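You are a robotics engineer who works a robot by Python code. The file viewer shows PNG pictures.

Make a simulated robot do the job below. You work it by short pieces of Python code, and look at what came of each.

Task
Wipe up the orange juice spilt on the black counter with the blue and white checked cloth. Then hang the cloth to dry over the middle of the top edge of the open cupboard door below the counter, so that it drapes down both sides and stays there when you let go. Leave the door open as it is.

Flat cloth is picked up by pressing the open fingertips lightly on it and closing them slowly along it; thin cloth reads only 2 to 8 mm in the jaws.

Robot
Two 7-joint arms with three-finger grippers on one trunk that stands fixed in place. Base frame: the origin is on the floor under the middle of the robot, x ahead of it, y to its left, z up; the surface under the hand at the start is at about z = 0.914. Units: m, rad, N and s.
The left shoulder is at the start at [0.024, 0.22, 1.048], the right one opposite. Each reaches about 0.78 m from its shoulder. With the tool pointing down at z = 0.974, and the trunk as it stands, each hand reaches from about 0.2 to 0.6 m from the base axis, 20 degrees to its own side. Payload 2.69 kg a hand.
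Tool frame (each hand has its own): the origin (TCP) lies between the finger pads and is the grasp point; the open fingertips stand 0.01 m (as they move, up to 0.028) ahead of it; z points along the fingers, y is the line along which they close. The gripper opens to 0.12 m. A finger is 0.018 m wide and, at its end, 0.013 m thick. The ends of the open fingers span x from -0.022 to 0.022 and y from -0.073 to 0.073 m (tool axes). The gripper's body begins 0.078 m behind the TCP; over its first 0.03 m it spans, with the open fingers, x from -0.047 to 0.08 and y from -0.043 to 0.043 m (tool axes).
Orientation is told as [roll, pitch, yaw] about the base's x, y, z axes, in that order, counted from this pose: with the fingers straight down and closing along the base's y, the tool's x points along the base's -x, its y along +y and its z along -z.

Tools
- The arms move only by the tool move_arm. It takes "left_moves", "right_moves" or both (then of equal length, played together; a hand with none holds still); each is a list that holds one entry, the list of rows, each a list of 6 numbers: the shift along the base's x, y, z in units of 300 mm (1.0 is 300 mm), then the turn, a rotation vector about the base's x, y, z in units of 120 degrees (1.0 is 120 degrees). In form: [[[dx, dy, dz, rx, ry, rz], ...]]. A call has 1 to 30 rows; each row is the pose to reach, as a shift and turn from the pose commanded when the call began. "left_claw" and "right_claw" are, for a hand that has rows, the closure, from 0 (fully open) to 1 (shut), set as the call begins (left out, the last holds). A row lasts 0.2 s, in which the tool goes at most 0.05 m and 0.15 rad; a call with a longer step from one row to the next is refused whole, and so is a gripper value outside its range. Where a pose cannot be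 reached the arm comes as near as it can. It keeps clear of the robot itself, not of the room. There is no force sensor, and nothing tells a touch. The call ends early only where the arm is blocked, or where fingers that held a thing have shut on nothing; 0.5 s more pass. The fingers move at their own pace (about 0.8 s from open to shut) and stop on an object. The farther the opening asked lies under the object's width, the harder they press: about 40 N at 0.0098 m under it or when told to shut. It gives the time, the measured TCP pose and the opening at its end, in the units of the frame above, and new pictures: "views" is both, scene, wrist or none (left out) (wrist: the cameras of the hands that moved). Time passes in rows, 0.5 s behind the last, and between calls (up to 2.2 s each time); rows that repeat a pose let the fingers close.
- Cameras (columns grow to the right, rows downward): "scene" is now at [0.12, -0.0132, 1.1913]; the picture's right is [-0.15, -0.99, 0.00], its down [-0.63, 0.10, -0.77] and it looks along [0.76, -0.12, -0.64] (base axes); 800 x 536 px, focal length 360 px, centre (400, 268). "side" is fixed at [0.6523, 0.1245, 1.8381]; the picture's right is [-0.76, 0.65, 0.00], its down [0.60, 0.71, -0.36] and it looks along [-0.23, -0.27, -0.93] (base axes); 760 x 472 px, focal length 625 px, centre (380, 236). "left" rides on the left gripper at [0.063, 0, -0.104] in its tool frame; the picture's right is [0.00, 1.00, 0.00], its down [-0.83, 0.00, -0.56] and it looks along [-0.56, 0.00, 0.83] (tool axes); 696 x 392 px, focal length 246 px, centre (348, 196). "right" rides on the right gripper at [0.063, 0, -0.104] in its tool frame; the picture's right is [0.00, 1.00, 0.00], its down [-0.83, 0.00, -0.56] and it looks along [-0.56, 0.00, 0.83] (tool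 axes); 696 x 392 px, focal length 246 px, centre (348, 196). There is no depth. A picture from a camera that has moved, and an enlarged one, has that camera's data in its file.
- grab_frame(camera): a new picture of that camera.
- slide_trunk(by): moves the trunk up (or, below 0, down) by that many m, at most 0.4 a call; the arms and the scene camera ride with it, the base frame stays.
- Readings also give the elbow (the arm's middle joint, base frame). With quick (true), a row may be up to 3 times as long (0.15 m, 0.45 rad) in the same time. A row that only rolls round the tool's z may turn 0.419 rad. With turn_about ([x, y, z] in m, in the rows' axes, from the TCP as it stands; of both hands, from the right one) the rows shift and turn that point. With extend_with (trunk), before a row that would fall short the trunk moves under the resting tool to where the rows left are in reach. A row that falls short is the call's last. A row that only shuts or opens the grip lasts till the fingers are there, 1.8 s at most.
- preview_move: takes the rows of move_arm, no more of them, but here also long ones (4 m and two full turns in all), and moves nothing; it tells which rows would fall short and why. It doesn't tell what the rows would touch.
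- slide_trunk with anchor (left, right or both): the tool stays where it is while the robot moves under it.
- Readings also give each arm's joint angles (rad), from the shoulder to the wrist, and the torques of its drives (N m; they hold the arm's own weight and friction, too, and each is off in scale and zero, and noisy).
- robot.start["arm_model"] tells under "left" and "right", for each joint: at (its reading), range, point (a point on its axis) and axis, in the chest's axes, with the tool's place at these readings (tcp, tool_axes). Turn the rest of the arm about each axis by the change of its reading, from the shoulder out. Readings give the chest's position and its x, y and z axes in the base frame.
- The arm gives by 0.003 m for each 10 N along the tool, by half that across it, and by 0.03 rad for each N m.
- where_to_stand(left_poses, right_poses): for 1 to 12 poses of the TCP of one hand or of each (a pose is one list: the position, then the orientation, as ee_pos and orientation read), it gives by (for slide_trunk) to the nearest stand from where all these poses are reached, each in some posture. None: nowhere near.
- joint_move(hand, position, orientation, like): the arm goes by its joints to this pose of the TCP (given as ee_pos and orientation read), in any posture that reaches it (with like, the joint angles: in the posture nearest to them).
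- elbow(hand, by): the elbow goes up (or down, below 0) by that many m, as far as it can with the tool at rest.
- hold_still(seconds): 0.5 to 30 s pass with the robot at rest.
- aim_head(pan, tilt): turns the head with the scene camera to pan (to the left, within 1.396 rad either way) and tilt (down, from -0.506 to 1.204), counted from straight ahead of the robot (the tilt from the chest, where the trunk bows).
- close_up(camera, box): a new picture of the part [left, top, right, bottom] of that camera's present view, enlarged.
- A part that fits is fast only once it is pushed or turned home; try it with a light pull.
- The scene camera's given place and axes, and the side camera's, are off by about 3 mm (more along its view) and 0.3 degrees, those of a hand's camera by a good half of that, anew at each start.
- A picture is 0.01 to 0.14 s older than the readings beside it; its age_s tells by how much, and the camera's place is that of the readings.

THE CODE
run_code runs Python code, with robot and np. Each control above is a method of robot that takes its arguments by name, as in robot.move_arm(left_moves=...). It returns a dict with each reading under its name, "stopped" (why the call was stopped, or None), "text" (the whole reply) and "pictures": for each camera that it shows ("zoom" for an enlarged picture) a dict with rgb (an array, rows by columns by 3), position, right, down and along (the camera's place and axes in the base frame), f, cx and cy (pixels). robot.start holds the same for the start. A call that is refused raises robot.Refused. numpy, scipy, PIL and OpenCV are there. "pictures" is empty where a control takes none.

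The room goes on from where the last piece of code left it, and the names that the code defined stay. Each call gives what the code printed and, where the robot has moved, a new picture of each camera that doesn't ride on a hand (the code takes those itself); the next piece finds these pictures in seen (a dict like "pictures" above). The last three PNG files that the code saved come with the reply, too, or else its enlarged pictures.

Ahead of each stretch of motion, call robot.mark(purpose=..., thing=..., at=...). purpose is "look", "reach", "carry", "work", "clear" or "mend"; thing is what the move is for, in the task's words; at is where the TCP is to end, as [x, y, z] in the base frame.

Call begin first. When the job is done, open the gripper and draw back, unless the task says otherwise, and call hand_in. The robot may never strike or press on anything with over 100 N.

Request:
begin()

```text
The code runs in /workdir/runs/start0.
time_s: 0.0
left_ee_pos: [0.3395, 0.0628, 1.1354]
left_orientation: [-0.001, -0.001, 0.002]
left_opening: 0.1199
left_joint angles: [2.889, 0.26, 1.136, 1.389, -0.579, -1.717, 0.97]
left_joint torques: [10.1, 2.03, 4.17, -5.32, 0.06, -0.08, -0.06]
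left_elbow: [0.1755, 0.2673, 1.2922]
right_ee_pos: [0.3316, -0.2344, 1.1569]
right_orientation: [-0.001, -0.001, 0.0]
right_opening: 0.1199
right_joint angles: [2.96, 0.682, 1.093, 1.484, -0.764, -1.946, 0.745]
right_joint torques: [8.57, -2.79, 4.26, -4.06, 0.09, -0.04, -0.1]
right_elbow: [0.1401, -0.3837, 1.2622]
trunk travel left (down, up): [-0.41, 0.028]
chest position: [0.0045, -0.0001, 1.0533]
chest axes: [[0.9658, 0.0002, -0.2594], [-0.0002, 1.0, 0.0], [0.2594, 0.0001, 0.9658]]
head pan, tilt: [-0.155, 0.689]
at 0 s; pictures: scene, side
```

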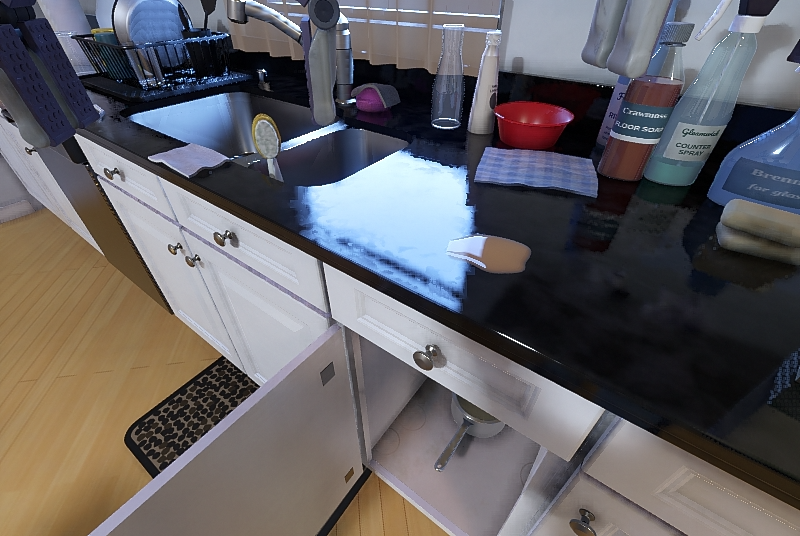

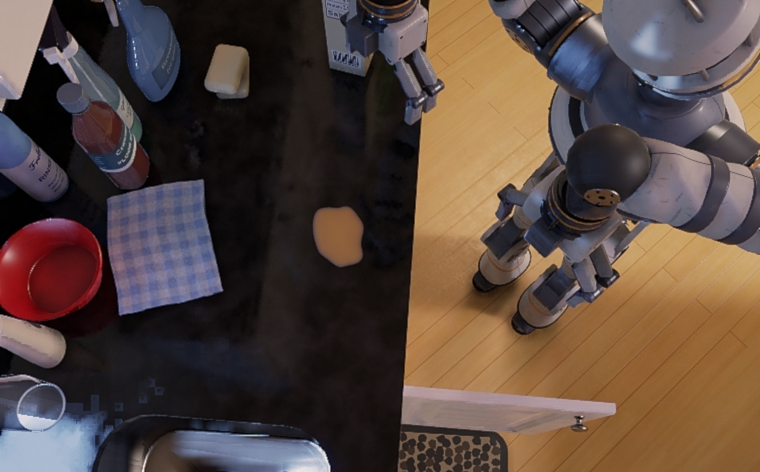

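```python
import numpy as np
from PIL import Image
s=robot.start
print(s.keys())
for k,v in s.items():
    if k not in('pictures','text'): print(k,v)
for k,p in s['pictures'].items():
    print(k,{a:b for a,b in p.items() if a!='rgb'})
def ray(p,u,v):
    d=np.array(p['along'])+np.array(p['right'])*(u-p['cx'])/p['f']+np.array(p['down'])*(v-p['cy'])/p['f']
    return np.array(p['position']),d/np.linalg.norm(d)
def onz(p,u,v,z):
    o,d=ray(p,u,v); return o+d*(z-o[2])/d[2]
def proj(p,X):
    d=np.array(X)-np.array(p['position']); a=d@np.array(p['along'])
    return np.array([p['cx']+p['f']*(d@np.array(p['right']))/a,p['cy']+p['f']*(d@np.array(p['down']))/a])
def tri(*obs):
    A=np.zeros((3,3));b=np.zeros(3)
    for p,u,v in obs:
        o,d=ray(p,u,v);M=np.eye(3)-np.outer(d,d);A+=M;b+=M@o
    X=np.linalg.solve(A,b)
    return X,[np.round(proj(p,X)-[u,v],1) for p,u,v in obs]
np.set_printoptions(precision=4,suppress=True)
sc=s['pictures']['scene'];sd=s['pictures']['side']
z1=robot.close_up(camera='side',box=[80,150,400,350])['pictures']['zoom']
z2=robot.close_up(camera='scene',box=[420,120,640,290])['pictures']['zoom']
z3=robot.close_up(camera='side',box=[380,330,640,472])['pictures']['zoom']
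for z in(z1,z2,z3): print({a:b for a,b in z.items() if a!='rgb'},z['rgb'].shape)
```

```text
dict_keys(['stopped', 'text', 'time_s', 'left_ee_pos', 'left_orientation', 'left_opening', 'left_joint angles', 'left_joint torques', 'left_elbow', 'right_ee_pos', 'right_orientation', 'right_opening', 'right_joint angles', 'right_joint torques', 'right_elbow', 'trunk travel left (down, up)', 'chest position', 'chest axes', 'head pan, tilt', 'pictures', 'arm_model'])
stopped None
time_s 0.0
left_ee_pos [0.3395, 0.0628, 1.1354]
left_orientation [-0.001, -0.001, 0.002]
left_opening 0.1199
left_joint angles [2.889, 0.26, 1.136, 1.389, -0.579, -1.717, 0.97]
left_joint torques [10.1, 2.03, 4.17, -5.32, 0.06, -0.08, -0.06]
left_elbow [0.1755, 0.2673, 1.2922]
right_ee_pos [0.3316, -0.2344, 1.1569]
right_orientation [-0.001, -0.001, 0.0]
right_opening 0.1199
right_joint angles [2.96, 0.682, 1.093, 1.484, -0.764, -1.946, 0.745]
right_joint torques [8.57, -2.79, 4.26, -4.06, 0.09, -0.04, -0.1]
right_elbow [0.1401, -0.3837, 1.2622]
trunk travel left (down, up) [-0.41, 0.028]
chest position [0.0045, -0.0001, 1.0533]
chest axes [[0.9658, 0.0002, -0.2594], [-0.0002, 1.0, 0.0], [0.2594, 0.0001, 0.9658]]
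head pan, tilt [-0.155, 0.689]
arm_model {'left': {'at': [2.888, 0.2604, 1.13621, 1.38963, -0.57997, -1.71688, 0.97093], 'range': [[-1.15192, 2.96706], [-0.40143, 2.56563], [-2.56563, 2.56563], [0.03491, 2.51327], [-2.86234, 2.86234], [-2.00713, 2.00713], [-3.00197, 3.00197]], 'point': [[0.02, 0.1542, 0.0], [0.02, 0.2202, 0.0], [0.0412, 0.2427, 0.0817], [0.1038, 0.2704, 0.2758], [0.1514, 0.2118, 0.3259], [0.2431, 0.0627, 0.3784], [0.2575, 0.0627, 0.3253]], 'axis': [[0.0, -1.0, 0.0], [-0.968, 0.0, 0.2508], [-0.2424, -0.2575, -0.9354], [0.8509, 0.4068, -0.3325], [-0.5022, 0.8157, -0.287], [-0.7964, -0.5656, -0.2142], [-0.2604, 0.001, 0.9655]], 'slides': [False, False, False, False, False, False, False], 'tcp': [0.3005, 0.0625, 0.1656], 'tool_axes': [[-0.9655, -0.0012, -0.2604], [-0.0009, 1.0, -0.0012], [0.2604, -0.001, -0.9655]]}, 'right': {'at': [2.96008, 0.68295, 1.0924, 1.48423, -0.76463, -1.94639, 0.74526], 'range': [[-1.15192, 2.96706], [-0.40143, 2.56563], [-2.56563, 2.56563], [0.03491, 2.51327], [-2.86234, 2.86234], [-2.00713, 2.00713], [-3.00197, 3.00197]], 'point': [[0.02, -0.1542, 0.0], [0.02, -0.2202, 0.0], [0.0322, -0.2754, 0.0667], [0.0765, -0.3845, 0.2354], [0.1276, -0.3497, 0.3016], [0.2307, -0.2343, 0.3988], [0.245, -0.2342, 0.3457]], 'axis': [[0.0, -1.0, 0.0], [0.9836, 0.0, -0.1806], [0.1401, -0.6311, 0.763], [-0.8207, 0.3571, 0.4461], [0.564, 0.6314, 0.5322], [0.6557, -0.7342, 0.1763], [0.2602, 0.0005, -0.9656]], 'slides': [False, False, False, False, False, False, False], 'tcp': [0.288, -0.2342, 0.186], 'tool_axes': [[-0.9656, -0.0011, -0.2602], [-0.0012, 1.0, 0.0002], [0.2602, 0.0005, -0.9656]]}}
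scene {'position': array([ 0.12  , -0.0132,  1.1913]), 'right': array([-0.1548, -0.9879,  0.    ]), 'down': array([-0.6287,  0.0985, -0.7713]), 'along': array([ 0.762 , -0.1194, -0.6364]), 'f': 359.5, 'cx': 400.0, 'cy': 268.0, 'age_s': 0.032}
right {'position': array([ 0.2673, -0.235 ,  1.2621]), 'right': array([-6.e-03,  1.e+00,  4.e-04]), 'down': array([0.8308, 0.0048, 0.5567]), 'along': array([ 0.5567,  0.0037, -0.8308]), 'f': 245.9, 'cx': 348.0, 'cy': 196.0, 'age_s': 0.043}
left {'position': array([0.2742, 0.0627, 1.237 ]), 'right': array([ 0.003 ,  1.    , -0.0035]), 'down': array([ 8.310e-01, -5.000e-04,  5.563e-01]), 'along': array([ 0.5563, -0.0045, -0.831 ]), 'f': 245.9, 'cx': 348.0, 'cy': 196.0, 'age_s': 0.035}
side {'position': array([0.6523, 0.1245, 1.8381]), 'right': array([-0.7628,  0.6466,  0.    ]), 'down': array([ 0.6043,  0.7129, -0.3557]), 'along': array([-0.23  , -0.2713, -0.9346]), 'f': 625.1, 'cx': 380.0, 'cy': 236.0, 'age_s': 0.028}
{'position': array([0.6523, 0.1245, 1.8381]), 'right': array([-0.7628,  0.6466,  0.    ]), 'down': array([ 0.6043,  0.7129, -0.3557]), 'along': array([-0.23  , -0.2713, -0.9346]), 'f': 1475.4, 'cx': 710.4, 'cy': 203.0, 'age_s': 0.028} (472, 760, 3)
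{'position': array([ 0.12  , -0.0132,  1.1913]), 'right': array([-0.1548, -0.9879,  0.    ]), 'down': array([-0.6287,  0.0985, -0.7713]), 'along': array([ 0.762 , -0.1194, -0.6364]), 'f': 1133.5, 'cx': -9.9, 'cy': 466.6, 'age_s': 0.032} (536, 800, 3)
{'position': array([0.6523, 0.1245, 1.8381]), 'right': array([-0.7628,  0.6466,  0.    ]), 'down': array([ 0.6043,  0.7129, -0.3557]), 'along': array([-0.23  , -0.2713, -0.9346]), 'f': 1827.4, 'cx': 0.0, 'cy': -217.8, 'age_s': 0.028} (472, 760, 3)
at 0 s; pictures: 002_zoom.png, 003_zoom.png, 004_zoom.png
```

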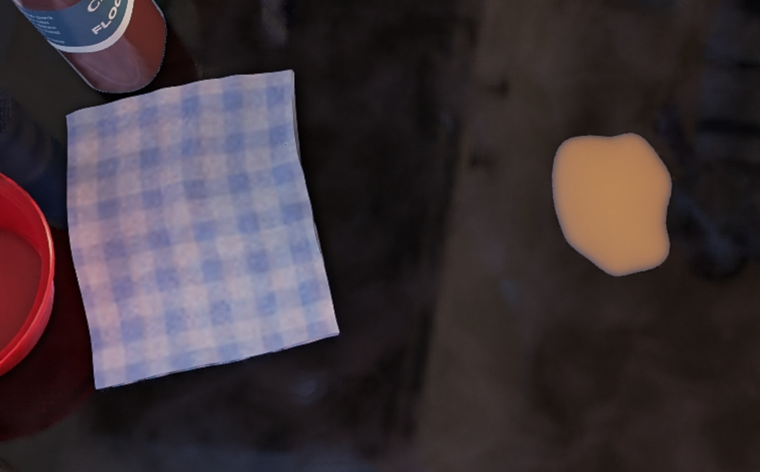

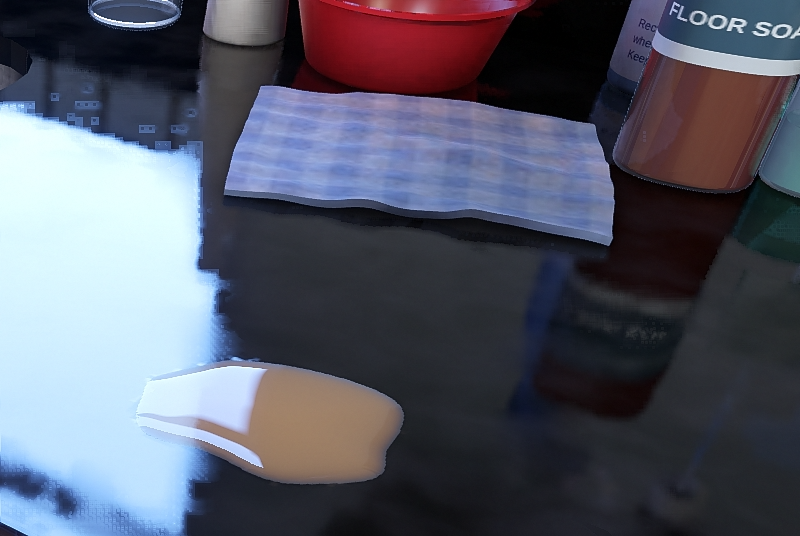

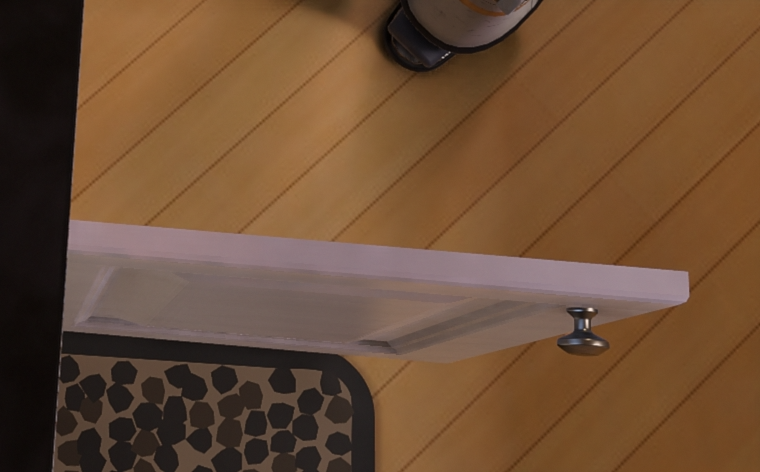

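```python
for n,a,b in [('nearR',(293,70),(611,239)),('nearL',(339,333),(225,190)),('farL',(96,388),(261,86)),('farR',(67,116),(594,124))]:
    print(n,tri((z1,*a),(z2,*b)),onz(z1,*a,0.918),onz(z2,*b,0.918))
print('spill')
for a in [(568,138),(635,133),(671,180),(668,258),(620,276),(570,245),(552,185),(612,203)]:
    print(onz(z1,*a,0.915))
for a in [(137,415),(240,360),(403,412),(380,478),(270,480)]:
    print(onz(z2,*a,0.915))
print('counter edge')
for a in [(421,120),(410,300),(399,470)]: print(onz(sd,*a,0.914))
for a in [(300,234),(460,313),(700,432)]: print(onz(sc,*a,0.914))
Image.fromarray(s['pictures']['left']['rgb']).save('l.png')
Image.fromarray(s['pictures']['right']['rgb']).save('r.png')
z4=robot.close_up(camera='scene',box=[70,300,420,536])['pictures']['zoom']
Image.fromarray(z4['rgb']).save('z4.png')
```

```text
nearR (array([ 0.5823, -0.4054,  0.9144]), [array([0.3, 1. ]), array([ 1.5, -0.4])]) [ 0.5823 -0.4041  0.918 ] [ 0.576  -0.3993  0.918 ]
nearL (array([ 0.6671, -0.2297,  0.914 ]), [array([0.7, 1.3]), array([ 1.6, -0.5])]) [ 0.6668 -0.2291  0.918 ] [ 0.6587 -0.2255  0.918 ]
farL (array([ 0.8066, -0.2995,  0.9149]), [array([0.9, 1.9]), array([ 2. , -0.6])]) [ 0.8059 -0.2994  0.918 ] [ 0.7979 -0.2946  0.918 ]
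farR (array([ 0.72  , -0.4788,  0.9129]), [array([-0.1, -0.6]), array([-0.8,  0.3])]) [ 0.7198 -0.475   0.918 ] [ 0.7093 -0.471   0.918 ]
spill
[ 0.4685 -0.2423  0.915 ]
[ 0.4313 -0.2156  0.915 ]
[ 0.4347 -0.1733  0.915 ]
[ 0.4716 -0.1319  0.915 ]
[ 0.5036 -0.1427  0.915 ]
[ 0.5153 -0.1809  0.915 ]
[ 0.498  -0.2222  0.915 ]
[ 0.4754 -0.1861  0.915 ]
[ 0.4741 -0.129   0.915 ]
[ 0.5056 -0.183   0.915 ]
[ 0.4593 -0.2364  0.915 ]
[ 0.4213 -0.2097  0.915 ]
[ 0.4266 -0.1682  0.915 ]
counter edge
[ 0.2351 -0.2598  0.914 ]
[ 0.4575 -0.0347  0.914 ]
[0.629  0.1377 0.914 ]
[0.5455 0.0587 0.914 ]
[ 0.3687 -0.1161  0.914 ]
[ 0.2171 -0.2654  0.914 ]
at 0 s; pictures: l.png, r.png, z4.png
```

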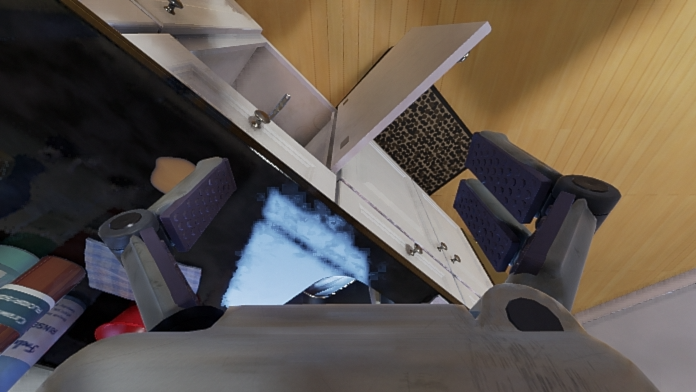

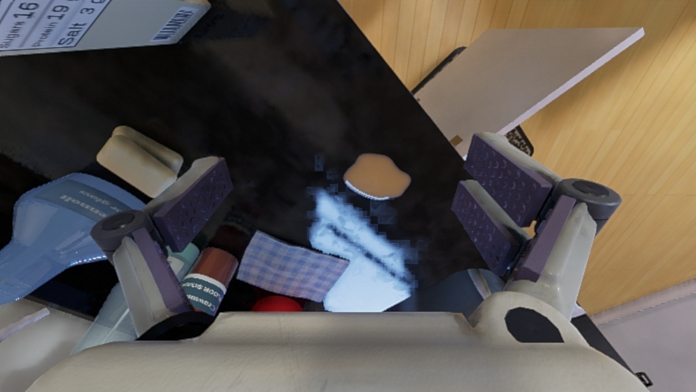

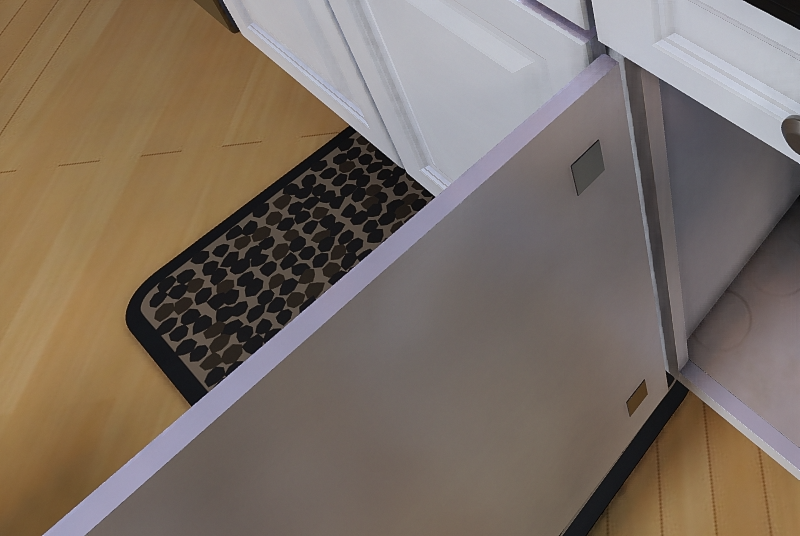

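```python
z5=robot.close_up(camera='left',box=[310,0,530,190])['pictures']['zoom']
z6=robot.close_up(camera='right',box=[480,10,680,140])['pictures']['zoom']
z7=robot.close_up(camera='right',box=[180,130,440,320])['pictures']['zoom']
```

```text
at 0 s; pictures: 006_zoom.png, 007_zoom.png, 008_zoom.png
```

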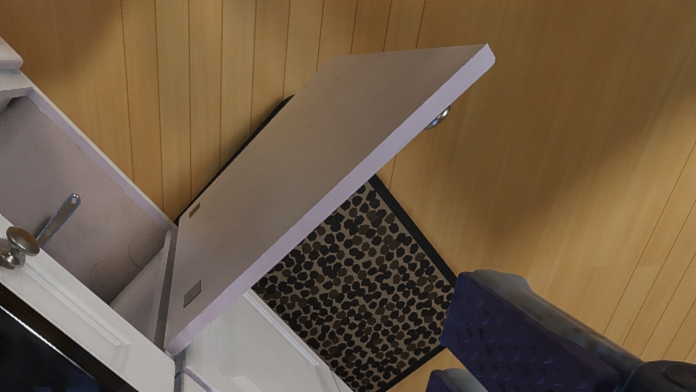

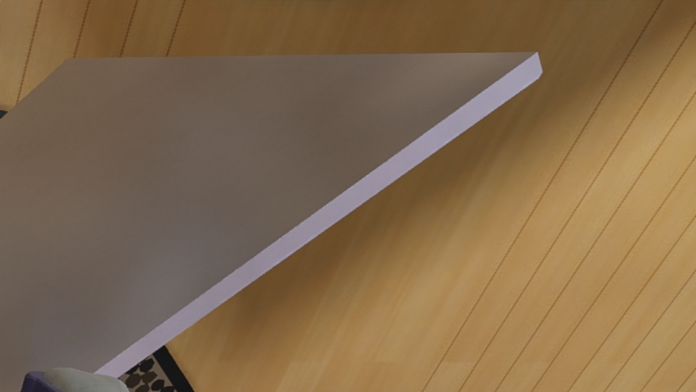

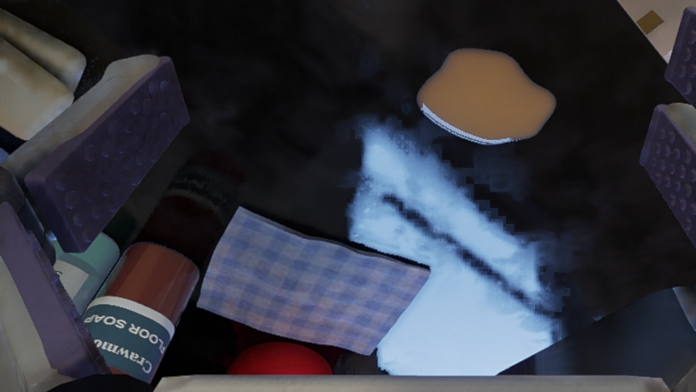

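```python
print('free inner',tri((z3,688,272),(z5,487,44),(z6,538,52)))
print('free outer',tri((z3,688,301),(z5,495,61),(z6,542,74)))
print('hinge inner',tri((z4,618,62),(z5,165,347)))
print('hinge outer',tri((z4,603,53),(z5,174,357)))
for z in (0.70,0.72,0.74):
    print(z,onz(z3,71,220,z),onz(z3,70,250,z),onz(z4,85,536,z),onz(z4,44,536,z),onz(z4,618,62,z))
for n,a,b,c in [('nearR',(293,70),(611,239),(239,208)),('nearL',(339,333),(225,190),(430,269)),('farL',(96,388),(261,86),(370,355)),('farR',(67,116),(594,124),(197,306))]:
    print(n,tri((z1,*a),(z2,*b),(z7,*c)))
print('bottle cap',tri((sd,70,95),(sc,678,25)))
print('bottle base',onz(sc,621,174,0.914),onz(sd,130,170,0.914))
print('bowl',tri((sd,50,268),(sc,535,111)))
print('spray',tri((sd,52,45),(sc,755,10)))
print('soap',tri((sd,228,68),(sc,768,212)))
print('carton base',onz(sd,329,68,0.914),onz(sd,364,76,0.914))
z8=robot.close_up(camera='side',box=[0,0,400,250])['pictures']['zoom']
z9=robot.close_up(camera='scene',box=[460,130,620,210])['pictures']['zoom']
z10=robot.close_up(camera='side',box=[320,0,480,140])['pictures']['zoom']
```

```text
free inner (array([0.261 , 0.3033, 0.7147]), [array([ 5.4, -3.2]), array([1.5, 0.7]), array([-9.2,  5.9])])
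free outer (array([0.2725, 0.315 , 0.7126]), [array([ 5.8, -3.5]), array([1.8, 0.4]), array([-10.2,   6.6])])
hinge inner (array([0.5389, 0.022 , 0.7241]), [array([ 1.1, -0.7]), array([ 0.8, -0.4])])
hinge outer (array([0.5526, 0.0325, 0.7215]), [array([ 2.1, -1.4]), array([ 1.5, -0.8])])
0.7 [0.5241 0.0404 0.7   ] [0.5363 0.0534 0.7   ] [0.2902 0.2955 0.7   ] [0.2934 0.3156 0.7   ] [0.5599 0.0247 0.7   ]
0.72 [0.5264 0.0419 0.72  ] [0.5384 0.0547 0.72  ] [0.2833 0.2829 0.72  ] [0.2863 0.3022 0.72  ] [0.542  0.0232 0.72  ]
0.74 [0.5286 0.0433 0.74  ] [0.5404 0.0559 0.74  ] [0.2764 0.2703 0.74  ] [0.2793 0.2888 0.74  ] [0.524  0.0217 0.74  ]
nearR (array([ 0.5819, -0.4051,  0.9139]), [array([1.3, 1.4]), array([1., 1.]), array([-0.9,  1.2])])
nearL (array([ 0.6662, -0.2296,  0.9124]), [array([2.5, 1.3]), array([1.5, 2.9]), array([-0.7,  2.6])])
farL (array([ 0.8061, -0.2985,  0.9151]), [array([2.4, 2.5]), array([ 0.8, -0.6]), array([-1.3,  0.5])])
farR (array([ 0.7199, -0.4778,  0.9134]), [array([0.5, 0.1]), array([-2. , -0.3]), array([-1.1, -0.2])])
bottle cap (array([ 0.6624, -0.4963,  1.133 ]), [array([0.1, 0.3]), array([ 0.3, -0.1])])
bottle base [ 0.6502 -0.4932  0.914 ] [ 0.6639 -0.4989  0.914 ]
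bowl (array([ 0.8371, -0.4021,  0.971 ]), [array([-0.5, -1.3]), array([-1. ,  0.4])])
spray (array([ 0.6369, -0.5745,  1.1478]), [array([-0.2, -4.4]), array([-5.9,  2.9])])
soap (array([ 0.4349, -0.526 ,  0.9594]), [array([-0. , -0.6]), array([-1.2,  0.2])])
carton base [ 0.2886 -0.4435  0.914 ] [ 0.2523 -0.3907  0.914 ]
at 0 s; pictures: 009_zoom.png, 010_zoom.png, 011_zoom.png
```

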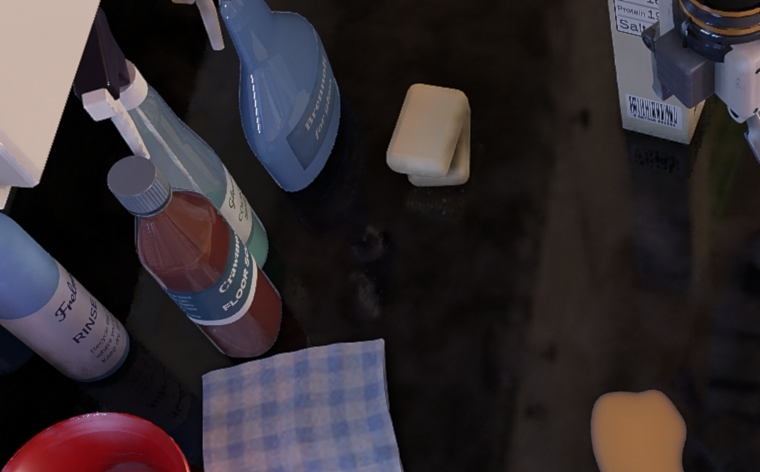

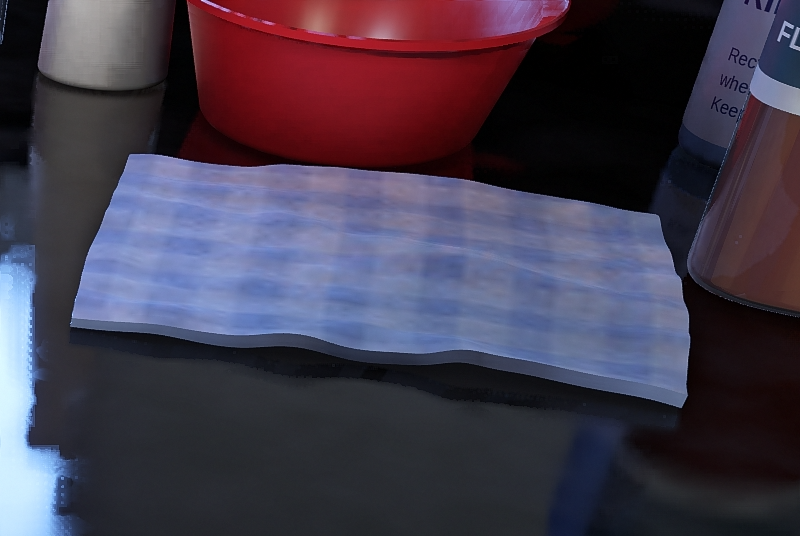

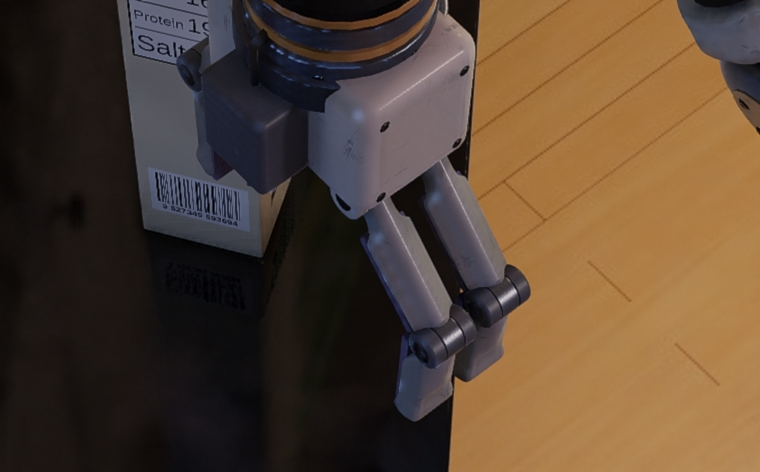

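```python
from scipy.spatial.transform import Rotation as Rot
R0=np.array([[-1,0,0],[0,1,0],[0,0,-1.]])
def ori2R(o): return Rot.from_euler('xyz',o).as_matrix()@R0
def R2ori(R): return Rot.from_matrix(R@R0.T).as_euler('xyz')
for pos in ([0.694,-0.353,0.93],[0.72,-0.30,0.93],[0.67,-0.40,0.93],[0.65,-0.33,0.93],[0.407,0.169,0.75],[0.47,-0.185,0.94]):
    for pitch in (0,-0.2,-0.4,-0.6):
        r=robot.where_to_stand(right_poses=[pos+[0,pitch,-0.45 if pos[1]<0 else -0.785]])
        print(pos,pitch,r['text'][:200])
```

```text
[0.694, -0.353, 0.93] 0 by: None
[0.694, -0.353, 0.93] -0.2 by: None
[0.694, -0.353, 0.93] -0.4 by: None
[0.694, -0.353, 0.93] -0.6 by: None
[0.72, -0.3, 0.93] 0 by: None
[0.72, -0.3, 0.93] -0.2 by: None
[0.72, -0.3, 0.93] -0.4 by: None
[0.72, -0.3, 0.93] -0.6 by: None
[0.67, -0.4, 0.93] 0 by: None
[0.67, -0.4, 0.93] -0.2 by: None
[0.67, -0.4, 0.93] -0.4 by: None
[0.67, -0.4, 0.93] -0.6 by: None
[0.65, -0.33, 0.93] 0 by: None
[0.65, -0.33, 0.93] -0.2 by: None
[0.65, -0.33, 0.93] -0.4 by: None
[0.65, -0.33, 0.93] -0.6 by: -0.1
[0.407, 0.169, 0.75] 0 by: None
[0.407, 0.169, 0.75] -0.2 by: None
[0.407, 0.169, 0.75] -0.4 by: None
[0.407, 0.169, 0.75] -0.6 by: None
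[0.47, -0.185, 0.94] 0 by: 0.0
[0.47, -0.185, 0.94] -0.2 by: 0.0
[0.47, -0.185, 0.94] -0.4 by: 0.0
[0.47, -0.185, 0.94] -0.6 by: 0.0
at 0 s; pictures: scene, side
```

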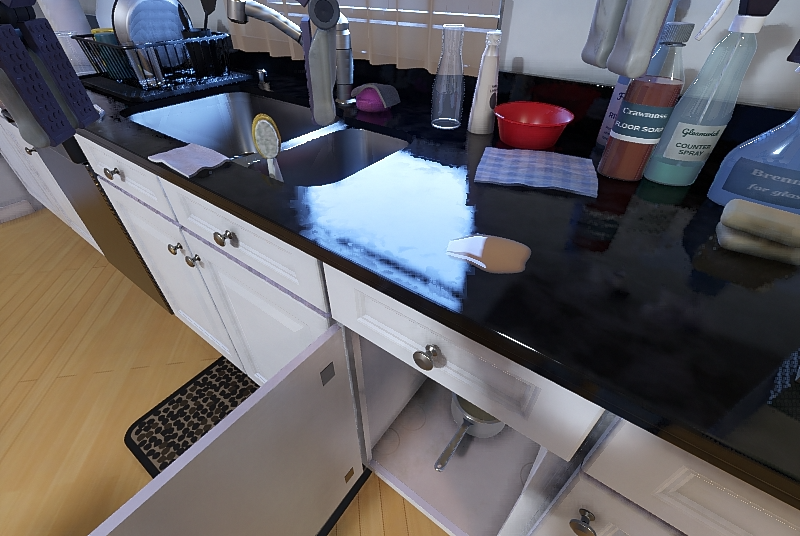

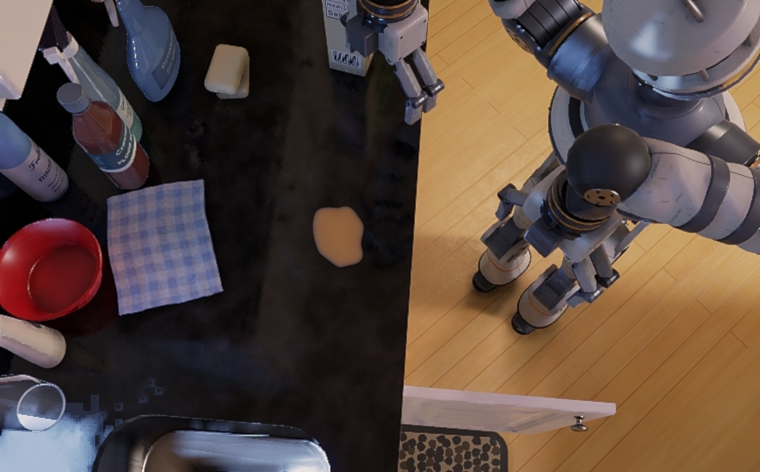

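```python
from scipy.optimize import least_squares
AM=s['arm_model']
def fk(h,q,chest=None):
    m=AM[h];R=np.eye(3);t=np.zeros(3);pts=[]
    for i in range(7):
        p=np.array(m['point'][i]);a=np.array(m['axis'][i]);a=a/np.linalg.norm(a)
        pts.append(R@p+t)
        Ri=Rot.from_rotvec(a*(q[i]-m['at'][i])).as_matrix()
        t=R@(p-Ri@p)+t;R=R@Ri
    P=R@np.array(m['tcp'])+t;T=R@np.array(m['tool_axes']).T
    c=chest or s
    cp=np.array(c['chest position']);cR=np.array(c['chest axes']).T
    return cR@P+cp,cR@T,np.array([cR@p+cp for p in pts])
print(fk('right',s['right_joint angles']))
def ik(h,P,R,q0=None,chest=None,n=1):
    m=AM[h];rg=np.array(m['range']);best=None
    for k in range(n):
        q=np.array(q0 if q0 is not None else m['at']) if k==0 else rg[:,0]+np.random.rand(7)*(rg[:,1]-rg[:,0])
        q=np.clip(q,rg[:,0]+1e-3,rg[:,1]-1e-3);qs=q.copy()
        def f(q):
            p,T,_=fk(h,q,chest)
            return np.r_[p-P,0.3*Rot.from_matrix(T@R.T).as_rotvec(),1e-3*(q-qs)]
        r=least_squares(f,q,bounds=(rg[:,0],rg[:,1]),max_nfev=60)
        e=np.linalg.norm(r.fun[:6])
        if best is None or e<best[0]:best=(e,r.x)
        if e<1e-3:break
    return best
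import time;t=time.time()
for pos in ([0.694,-0.353,0.93],[0.68,-0.28,0.93],[0.63,-0.39,0.93],[0.65,-0.33,0.93],[0.67,-0.34,0.93]):
    for pitch in (-0.5,-0.6,-0.7,-0.8,-0.9,-1.0):
        o=[0,pitch,-0.46]
        r=robot.where_to_stand(right_poses=[pos+o])
        print(pos,pitch,r['text'][:200],np.round(ik('right',np.array(pos),ori2R(o))[0],4))
print(time.time()-t)
```

```text
(array([ 0.3309, -0.2338,  1.1584]), array([[-1.0001, -0.0025,  0.0011],
       [-0.0025,  1.    ,  0.0006],
       [-0.0011,  0.0007, -1.0001]]), array([[ 0.0238, -0.1543,  1.0481],
       [ 0.0239, -0.2203,  1.0481],
       [ 0.053 , -0.2754,  1.1094],
       [ 0.1396, -0.3843,  1.2609],
       [ 0.2061, -0.3494,  1.3116],
       [ 0.3307, -0.2339,  1.3788],
       [ 0.3308, -0.2338,  1.3238]]))
[0.694, -0.353, 0.93] -0.5 by: None 0.0197
[0.694, -0.353, 0.93] -0.6 by: None 0.004
[0.694, -0.353, 0.93] -0.7 by: None 0.0
[0.694, -0.353, 0.93] -0.8 by: -0.1 0.0
[0.694, -0.353, 0.93] -0.9 by: -0.1 0.0
[0.694, -0.353, 0.93] -1.0 by: -0.1 0.0
[0.68, -0.28, 0.93] -0.5 by: None 0.0031
[0.68, -0.28, 0.93] -0.6 by: None 0.0
[0.68, -0.28, 0.93] -0.7 by: -0.1 0.0
[0.68, -0.28, 0.93] -0.8 by: -0.1 0.0
[0.68, -0.28, 0.93] -0.9 by: -0.1 0.0
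[0.68, -0.28, 0.93] -1.0 by: -0.1 0.0
[0.63, -0.39, 0.93] -0.5 by: -0.1 0.0
[0.63, -0.39, 0.93] -0.6 by: -0.1 0.0
[0.63, -0.39, 0.93] -0.7 by: -0.1 0.0
[0.63, -0.39, 0.93] -0.8 by: -0.1 0.0
[0.63, -0.39, 0.93] -0.9 by: -0.1 0.0
[0.63, -0.39, 0.93] -1.0 by: 0.0 0.0
[0.65, -0.33, 0.93] -0.5 by: -0.1 0.0
[0.65, -0.33, 0.93] -0.6 by: -0.1 0.0
[0.65, -0.33, 0.93] -0.7 by: -0.1 0.0
[0.65, -0.33, 0.93] -0.8 by: -0.1 0.0
[0.65, -0.33, 0.93] -0.9 by: -0.1 0.0
[0.65, -0.33, 0.93] -1.0 by: -0.1 0.0
[0.67, -0.34, 0.93] -0.5 by: None 0.0001
[0.67, -0.34, 0.93] -0.6 by: -0.1 0.0
[0.67, -0.34, 0.93] -0.7 by: -0.1 0.0
[0.67, -0.34, 0.93] -0.8 by: -0.1 0.0
[0.67, -0.34, 0.93] -0.9 by: -0.1 0.0
[0.67, -0.34, 0.93] -1.0 by: -0.1 0.0
5.604533910751343
at 0 s; pictures: scene, side
```

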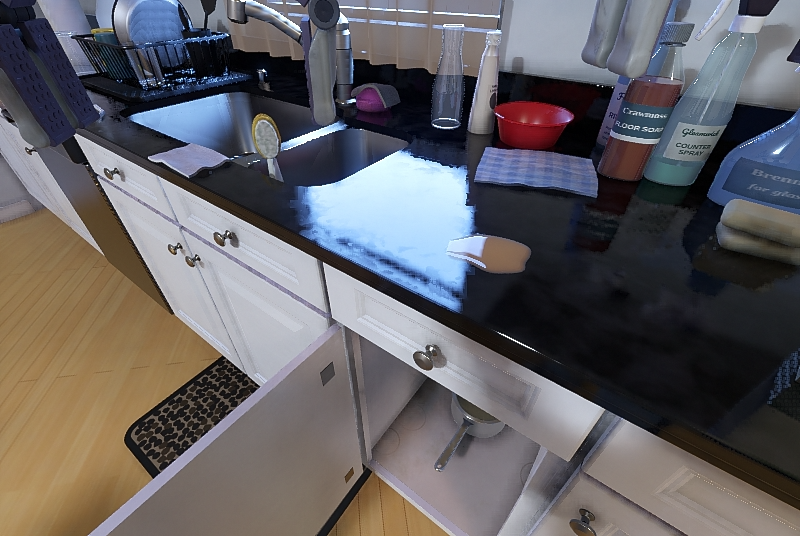

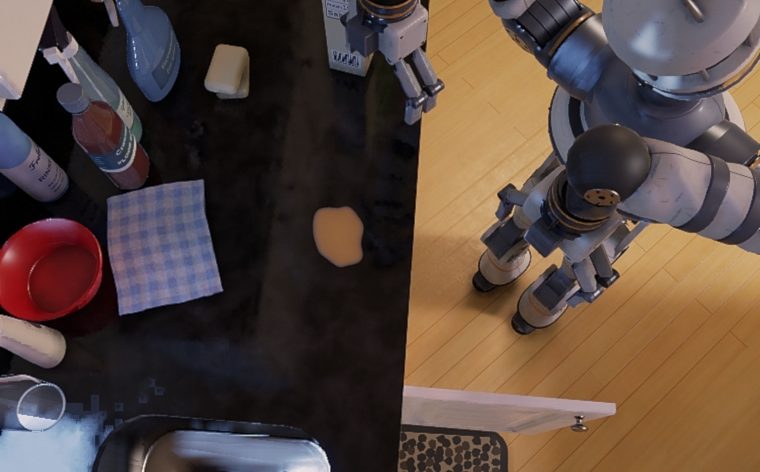

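```python
cmd={'right':(np.array(s['right_ee_pos']),ori2R(s['right_orientation'])),'left':(np.array(s['left_ee_pos']),ori2R(s['left_orientation']))}
def rows(h,poses,base=None):
    P0,Q0=base or cmd[h]
    return [[*((np.array(P)-P0)/0.3).tolist(),*(Rot.from_matrix(R@Q0.T).as_rotvec()/np.radians(120)).tolist()] for P,R in poses]
for pos in ([0.694,-0.353,0.93],[0.68,-0.28,0.93],[0.63,-0.39,0.93],[0.65,-0.33,0.93]):
    for pitch in (-0.3,-0.5,-0.7):
        r=robot.preview_move(right_moves=[rows('right',[(pos,ori2R([0,pitch,-0.46]))])])
        print(pos,pitch,r['text'][:400])
print()
for yaw in (-0.785,0,0.785,1.57,2.356):
  for z in (0.76,0.88):
    out=[]
    for lean in (0,0.3,0.6,0.9):
        R=Rot.from_rotvec(np.array([0.707,-0.707,0])*lean).as_matrix()@ori2R([0,0,yaw])
        out.append(robot.where_to_stand(right_poses=[[0.407,0.169,z]+R2ori(R).tolist()])['text'])
    print(yaw,z,out)
```

```text
[0.694, -0.353, 0.93] -0.3 right hand would fall short: row 1 (row 1: the arm is stretched; short by 0.11 m and 0.14 rad; no clear posture reaches the last pose from here; with extend_with the robot looks for a place from which the rows are in reach)
[0.694, -0.353, 0.93] -0.5 right hand would fall short: row 1 (row 1: the arm is stretched; short by 0.038 m and 0.052 rad; no clear posture reaches the last pose from here; it does with the tool turned by [0.122, -0.471, 0.175] rad about the base axes; with extend_with the robot looks for a place from which the rows are in reach)
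[0.694, -0.353, 0.93] -0.7 every row is in reach
[0.68, -0.28, 0.93] -0.3 right hand would fall short: row 1 (row 1: the arm is stretched; short by 0.07 m and 0.087 rad; no clear posture reaches the last pose from here; it does with the tool turned by [0.157, -0.489, 0.105] rad about the base axes; with extend_with the robot looks for a place from which the rows are in reach)
[0.68, -0.28, 0.93] -0.5 every row is in reach
[0.68, -0.28, 0.93] -0.7 every row is in reach
[0.63, -0.39, 0.93] -0.3 right hand would fall short: row 1 (row 1: the arm is stretched; short by 0.015 m and 0.017 rad; the last pose is in reach with the trunk moved by -0.05 m; with extend_with the robot looks for a place from which the rows are in reach)
[0.63, -0.39, 0.93] -0.5 every row is in reach
[0.63, -0.39, 0.93] -0.7 every row is in reach
[0.65, -0.33, 0.93] -0.3 right hand would fall short: row 1 (row 1: the arm is stretched; short by 0.029 m and 0.035 rad; no clear posture reaches the last pose from here; it does with the tool turned by [0.157, -0.489, 0.105] rad about the base axes; with extend_with the robot looks for a place from which the rows are in reach)
[0.65, -0.33, 0.93] -0.5 every row is in reach
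[0.65, -0.33, 0.93] -0.7 every row is in reach

-0.785 0.76 ['by: None', 'by: 0.0', 'by: 0.0', 'by: 0.0']
-0.785 0.88 ['by: None', 'by: None', 'by: 0.0', 'by: 0.0']
0 0.76 ['by: None', 'by: None', 'by: -0.1', 'by: 0.0']
0 0.88 ['by: None', 'by: None', 'by: 0.0', 'by: 0.0']
0.785 0.76 ['by: None', 'by: 0.0', 'by: -0.1', 'by: 0.0']
0.785 0.88 ['by: None', 'by: None', 'by: 0.0', 'by: 0.0']
1.57 0.76 ['by: None', 'by: 0.0', 'by: 0.0', 'by: 0.0']
1.57 0.88 ['by: None', 'by: None', 'by: 0.0', 'by: 0.0']
2.356 0.76 ['by: None', 'by: 0.0', 'by: 0.0', 'by: 0.0']
2.356 0.88 ['by: None', 'by: None', 'by: 0.0', 'by: 0.0']
at 0 s; pictures: scene, side
```

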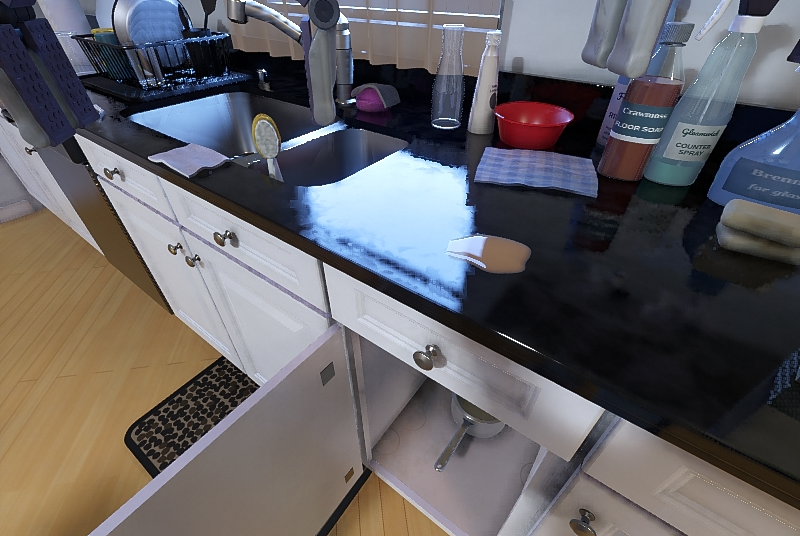

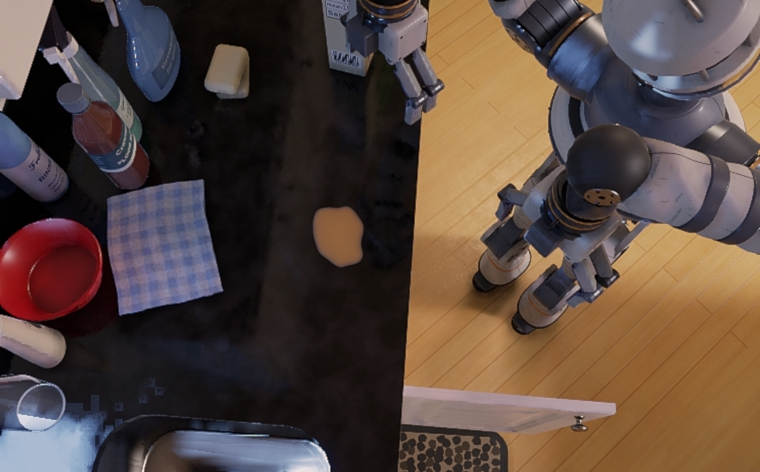

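```python
f1=robot.close_up(camera='right',box=[70,130,290,340])['pictures']['zoom']
f2=robot.close_up(camera='right',box=[420,110,640,320])['pictures']['zoom']
f3=robot.close_up(camera='scene',box=[0,0,360,170])['pictures']['zoom']
for a in [(110,418),(250,420),(320,440)]: print('sink',onz(sd,*a,0.914))
```

```text
sink [ 0.8975 -0.1808  0.914 ]
sink [ 0.747  -0.0497  0.914 ]
sink [0.6879 0.0359 0.914 ]
at 0 s; pictures: 121_zoom.png, 122_zoom.png, 123_zoom.png
```

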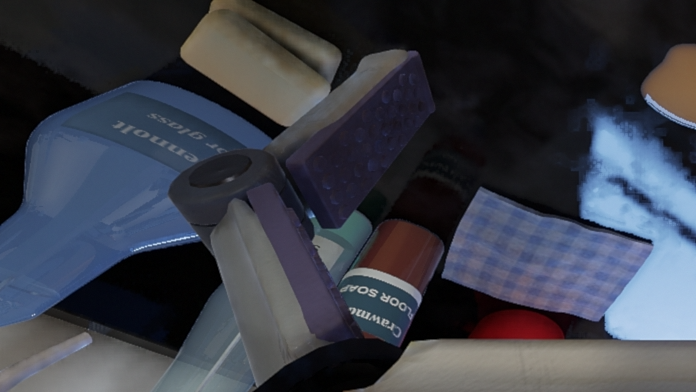

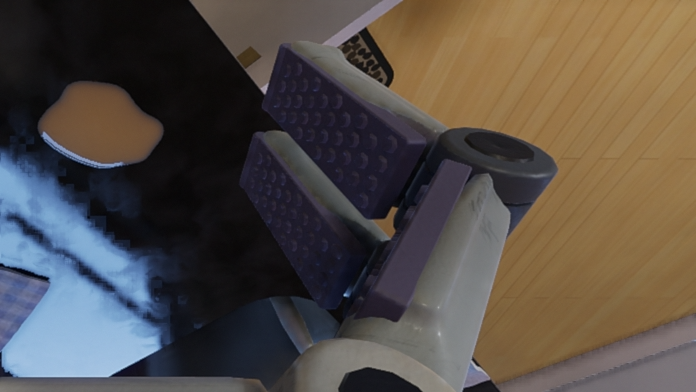

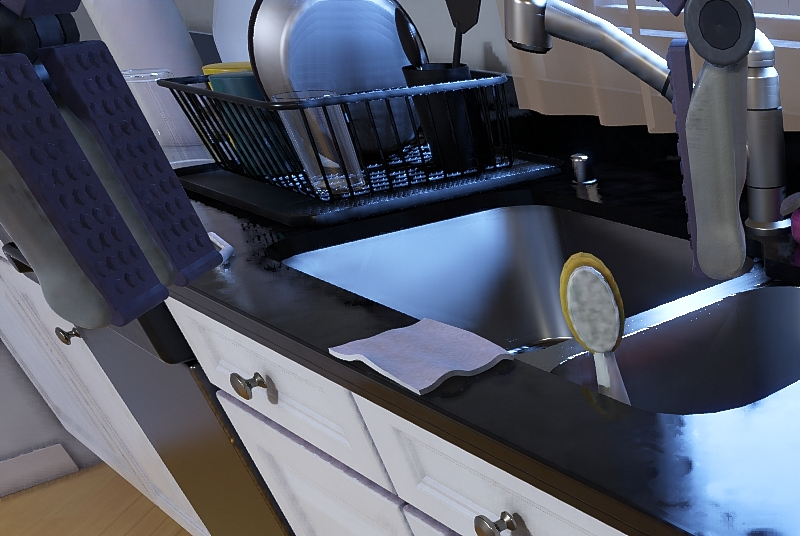

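```python
def tool_pt(p,u,v,y,st,h='right'):
    o,d=ray(p,u,v);R=ori2R(st[h+'_orientation']);P=np.array(st[h+'_ee_pos'])
    o=R.T@(o-P);d=R.T@d;return o+d*(y-o[1])/d[1]
for a in[(418,54),(436,108),(338,229)]:print(tool_pt(f1,*a,-0.06,s))
for a in[(279,45),(262,108),(253,134),(239,182),(366,217)]:print(tool_pt(f2,*a,0.06,s))
def tool_ptx(p,u,v,x,st,h='right'):
    o,d=ray(p,u,v);R=ori2R(st[h+'_orientation']);P=np.array(st[h+'_ee_pos'])
    o=R.T@(o-P);d=R.T@d;return o+d*(x-o[0])/d[0]
print('knuckle',tool_ptx(f1,218,172,0.010,s),tool_ptx(f2,500,148,0.023,s))
C=np.array([0.694,-0.353,0.918]);u_=np.array([0.433,0.901,0]);v_=np.array([0.901,-0.433,0])
yaw0=np.arctan2(v_[1],v_[0])
def leanR(yaw,lean,w):
    # lean about closing line, with roll so both lowest finger corners are level
    roll=np.arctan2(0.013*np.sin(lean),w+0.008)
    return Rot.from_euler('z',yaw).as_matrix()@Rot.from_euler('x',roll).as_matrix()@Rot.from_euler('y',-lean).as_matrix()@R0
def tips(w,tz): return np.array([[0.009,-w/2-0.004,tz],[0.022,w/2+0.004,tz],[-0.009,-w/2-0.004,tz],[-0.022,w/2+0.004,tz]])
for lean in (0.5,0.55,0.6,0.65):
    R=leanR(yaw0,lean,0.09);T=(R@tips(0.09,0.02).T).T
    c=C-0.035*v_+0.005*u_
    P=c-T[:2].mean(0)
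    e,q=ik('right',P,R)
    print(lean,P,(P+T)[:,2],e,q,robot.preview_move(right_moves=[rows('right',[(P+[0,0,0.03],R),(P,R)])])['text'][:200])
```

```text
[ 0.0128 -0.06    0.0032]
[-0.0041 -0.06    0.0041]
[-0.002  -0.06   -0.0433]
[0.0233 0.06   0.0102]
[0.0055 0.06   0.0093]
[-0.0033  0.06    0.01  ]
[-0.0205  0.06    0.0099]
[ 0.0076  0.06   -0.0393]
knuckle [ 0.01   -0.0787 -0.0408] [ 0.023   0.0768 -0.0392]
0.5 [ 0.6676 -0.3365  0.9429] [0.918  0.918  0.9266 0.9391] 3.085760701713841e-05 [ 2.1541  0.336   0.8602  0.5097 -1.1149 -1.1053  0.5758] every row is in reach
0.55 [ 0.6664 -0.3361  0.9431] [0.918  0.918  0.9274 0.9409] 1.2574072623156583e-05 [ 2.2135  0.4038  0.8394  0.7079 -1.2035 -1.0159  0.7086] every row is in reach
0.6 [ 0.6652 -0.3357  0.9432] [0.918  0.918  0.9281 0.9428] 7.359039571718902e-06 [ 2.2535  0.4485  0.8211  0.846  -1.2925 -0.9475  0.823 ] every row is in reach
0.65 [ 0.664  -0.3353  0.9432] [0.918  0.918  0.9289 0.9445] 6.734933789935098e-06 [ 2.2826  0.4836  0.808   0.957  -1.391  -0.8938  0.9352] every row is in reach
at 0 s; pictures: scene, side
```

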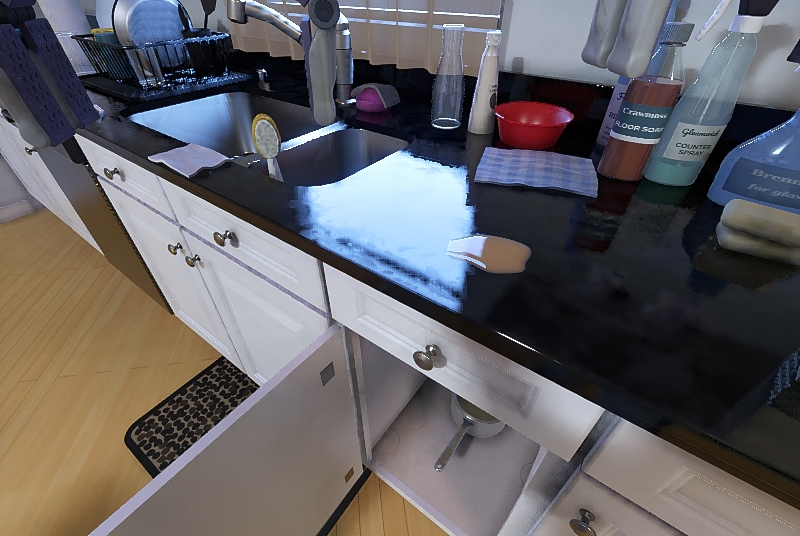

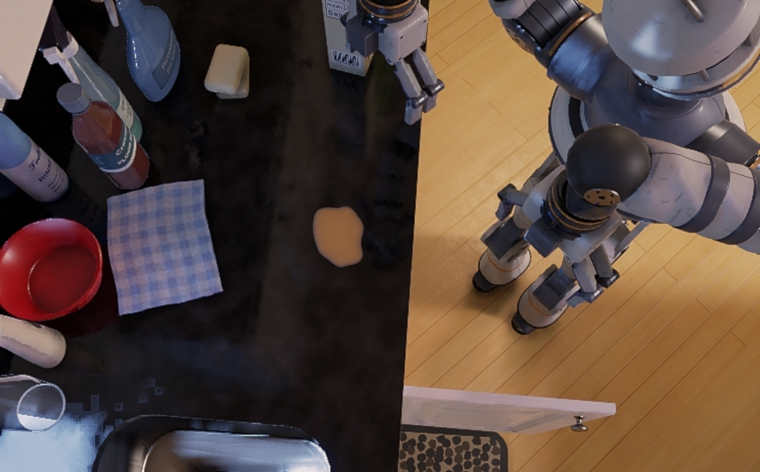

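```python
robot.mark(purpose='look',thing='carton on the black counter beside the right arm',at=s['right_ee_pos'])
r=robot.aim_head(pan=-0.75,tilt=0.55)
h1=r['pictures']['scene'];print(r['text'])
print(fk('right',[2.2535,0.4485,0.8211,0.846,-1.2925,-0.9475,0.823])[2])
```

```text
time_s: 1.4
left_ee_pos: [0.3395, 0.0627, 1.1354]
left_orientation: [-0.001, -0.001, 0.002]
left_opening: 0.1199
left_joint angles: [2.889, 0.26, 1.136, 1.389, -0.579, -1.717, 0.97]
left_joint torques: [9.99, 1.92, 4.14, -5.31, 0.08, -0.06, -0.08]
left_elbow: [0.1755, 0.2673, 1.2922]
right_ee_pos: [0.3315, -0.2344, 1.1569]
right_orientation: [-0.001, -0.001, 0.0]
right_opening: 0.1199
right_joint angles: [2.96, 0.682, 1.093, 1.484, -0.764, -1.946, 0.745]
right_joint torques: [8.7, -2.76, 4.31, -4.07, 0.09, -0.04, -0.11]
right_elbow: [0.1401, -0.3837, 1.2622]
trunk travel left (down, up): [-0.41, 0.028]
chest position: [0.0045, -0.0001, 1.0533]
chest axes: [[0.9658, 0.0, -0.2594], [0.0, 1.0, 0.0], [0.2594, 0.0, 0.9658]]
head pan, tilt: [-0.75, 0.55]
[[ 0.0238 -0.1543  1.0481]
 [ 0.0239 -0.2203  1.0481]
 [ 0.0958 -0.2582  1.0803]
 [ 0.2795 -0.3279  1.1412]
 [ 0.3698 -0.3317  1.1475]
 [ 0.5472 -0.294   1.1246]
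 [ 0.5766 -0.3044  1.0794]]
at 1 s; pictures: scene, side
```

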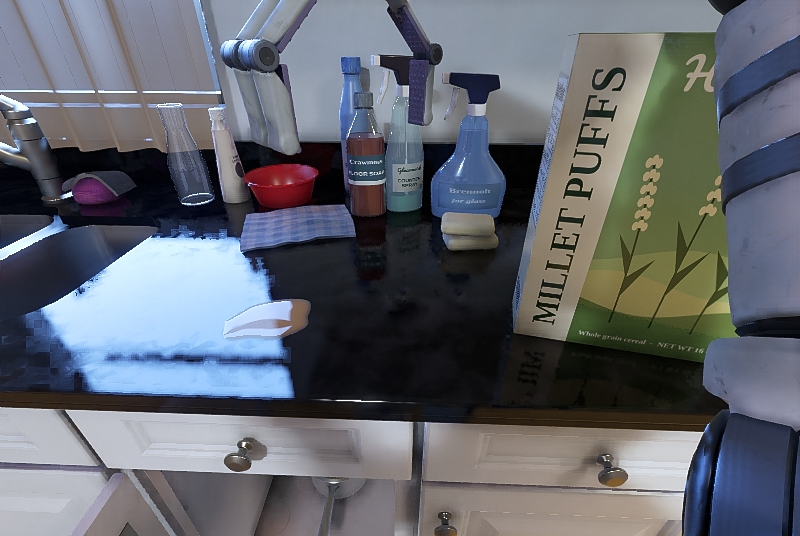

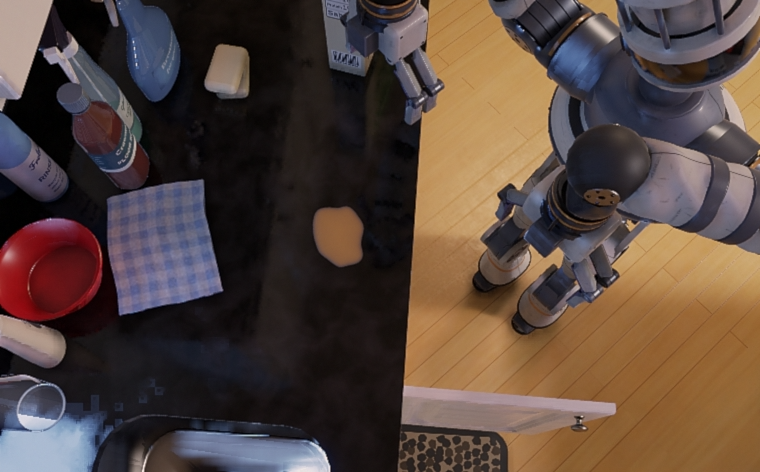

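```python
print({a:b for a,b in h1.items() if a!='rgb'})
b0=tri((h1,514,333),(z10,262,258));print('near base',b0,onz(h1,514,333,0.914),onz(z10,262,258,0.914))
b1=tri((h1,511,301),(z10,144,228));print('far base',b1,onz(h1,511,301,0.914),onz(z10,144,228,0.914))
print('front base',onz(h1,704,363,0.914))
for z in (1.15,1.18,1.2,1.22):print(z,proj(h1,[*b0[0][:2],z]),proj(h1,[*b1[0][:2],z]))
pts=fk('right',s['right_joint angles'])[2]
for uv in[(716,40),(722,150),(729,250),(735,330),(704,370)]:
    o,d=ray(h1,*uv);a=pts[3]-pts[2];a/=np.linalg.norm(a);n=np.cross(d,a);n/=np.linalg.norm(n);print('arm radius',abs((pts[2]-o)@n))
ptl=fk('left',s['left_joint angles'])[2]
print([proj(sd,p) for p in ptl],[proj(sd,p) for p in pts])
g=robot.close_up(camera='side',box=[440,0,760,330])
g=robot.close_up(camera='right',box=[0,0,260,150])
```

```text
{'position': array([ 0.1014, -0.0613,  1.2036]), 'right': array([-0.6819, -0.7315,  0.    ]), 'down': array([-0.3821,  0.3562, -0.8527]), 'along': array([ 0.6237, -0.5814, -0.5224]), 'f': 359.5, 'cx': 400.0, 'cy': 268.0, 'age_s': 0.036}
near base (array([ 0.2495, -0.3913,  0.9071]), [array([ 0.9, -0.6]), array([0.4, 2.7])]) [ 0.2462 -0.3819  0.914 ] [ 0.2516 -0.3888  0.914 ]
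far base (array([ 0.2864, -0.4436,  0.9094]), [array([ 1.3, -0.8]), array([0.5, 4.2])]) [ 0.2837 -0.4347  0.914 ] [ 0.2868 -0.4429  0.914 ]
front base [ 0.0805 -0.4896  0.914 ]
1.15 [561.6221 120.1273] [550.9102 109.5538]
1.18 [570.1631  81.3027] [557.6679  76.1818]
1.2 [576.377   53.0568] [562.5196  52.2223]
1.22 [583.0619  22.6697] [567.6794  26.7414]
arm radius 0.040429007480715276
arm radius 0.04121878496750955
arm radius 0.041296423954824676
arm radius 0.041213336500132924
arm radius 0.05326443583005035
[array([736.2418, 180.4758]), array([774.8213, 213.6317]), array([803.9976, 223.3525]), array([873.5135, 246.782 ]), array([807.3298, 225.7663]), array([612.0298, 162.9607]), array([591.7164, 190.0806])] [array([575.0711,  41.9628]), array([544.1669,  15.4032]), array([513.8461, -25.5848]), array([ 428.7933, -131.2417]), array([ 409.3306, -127.2333]), array([394.1142, -62.1686]), array([393.0317, -19.8153])]
at 1 s; pictures: 131_zoom.png, 132_zoom.png
```

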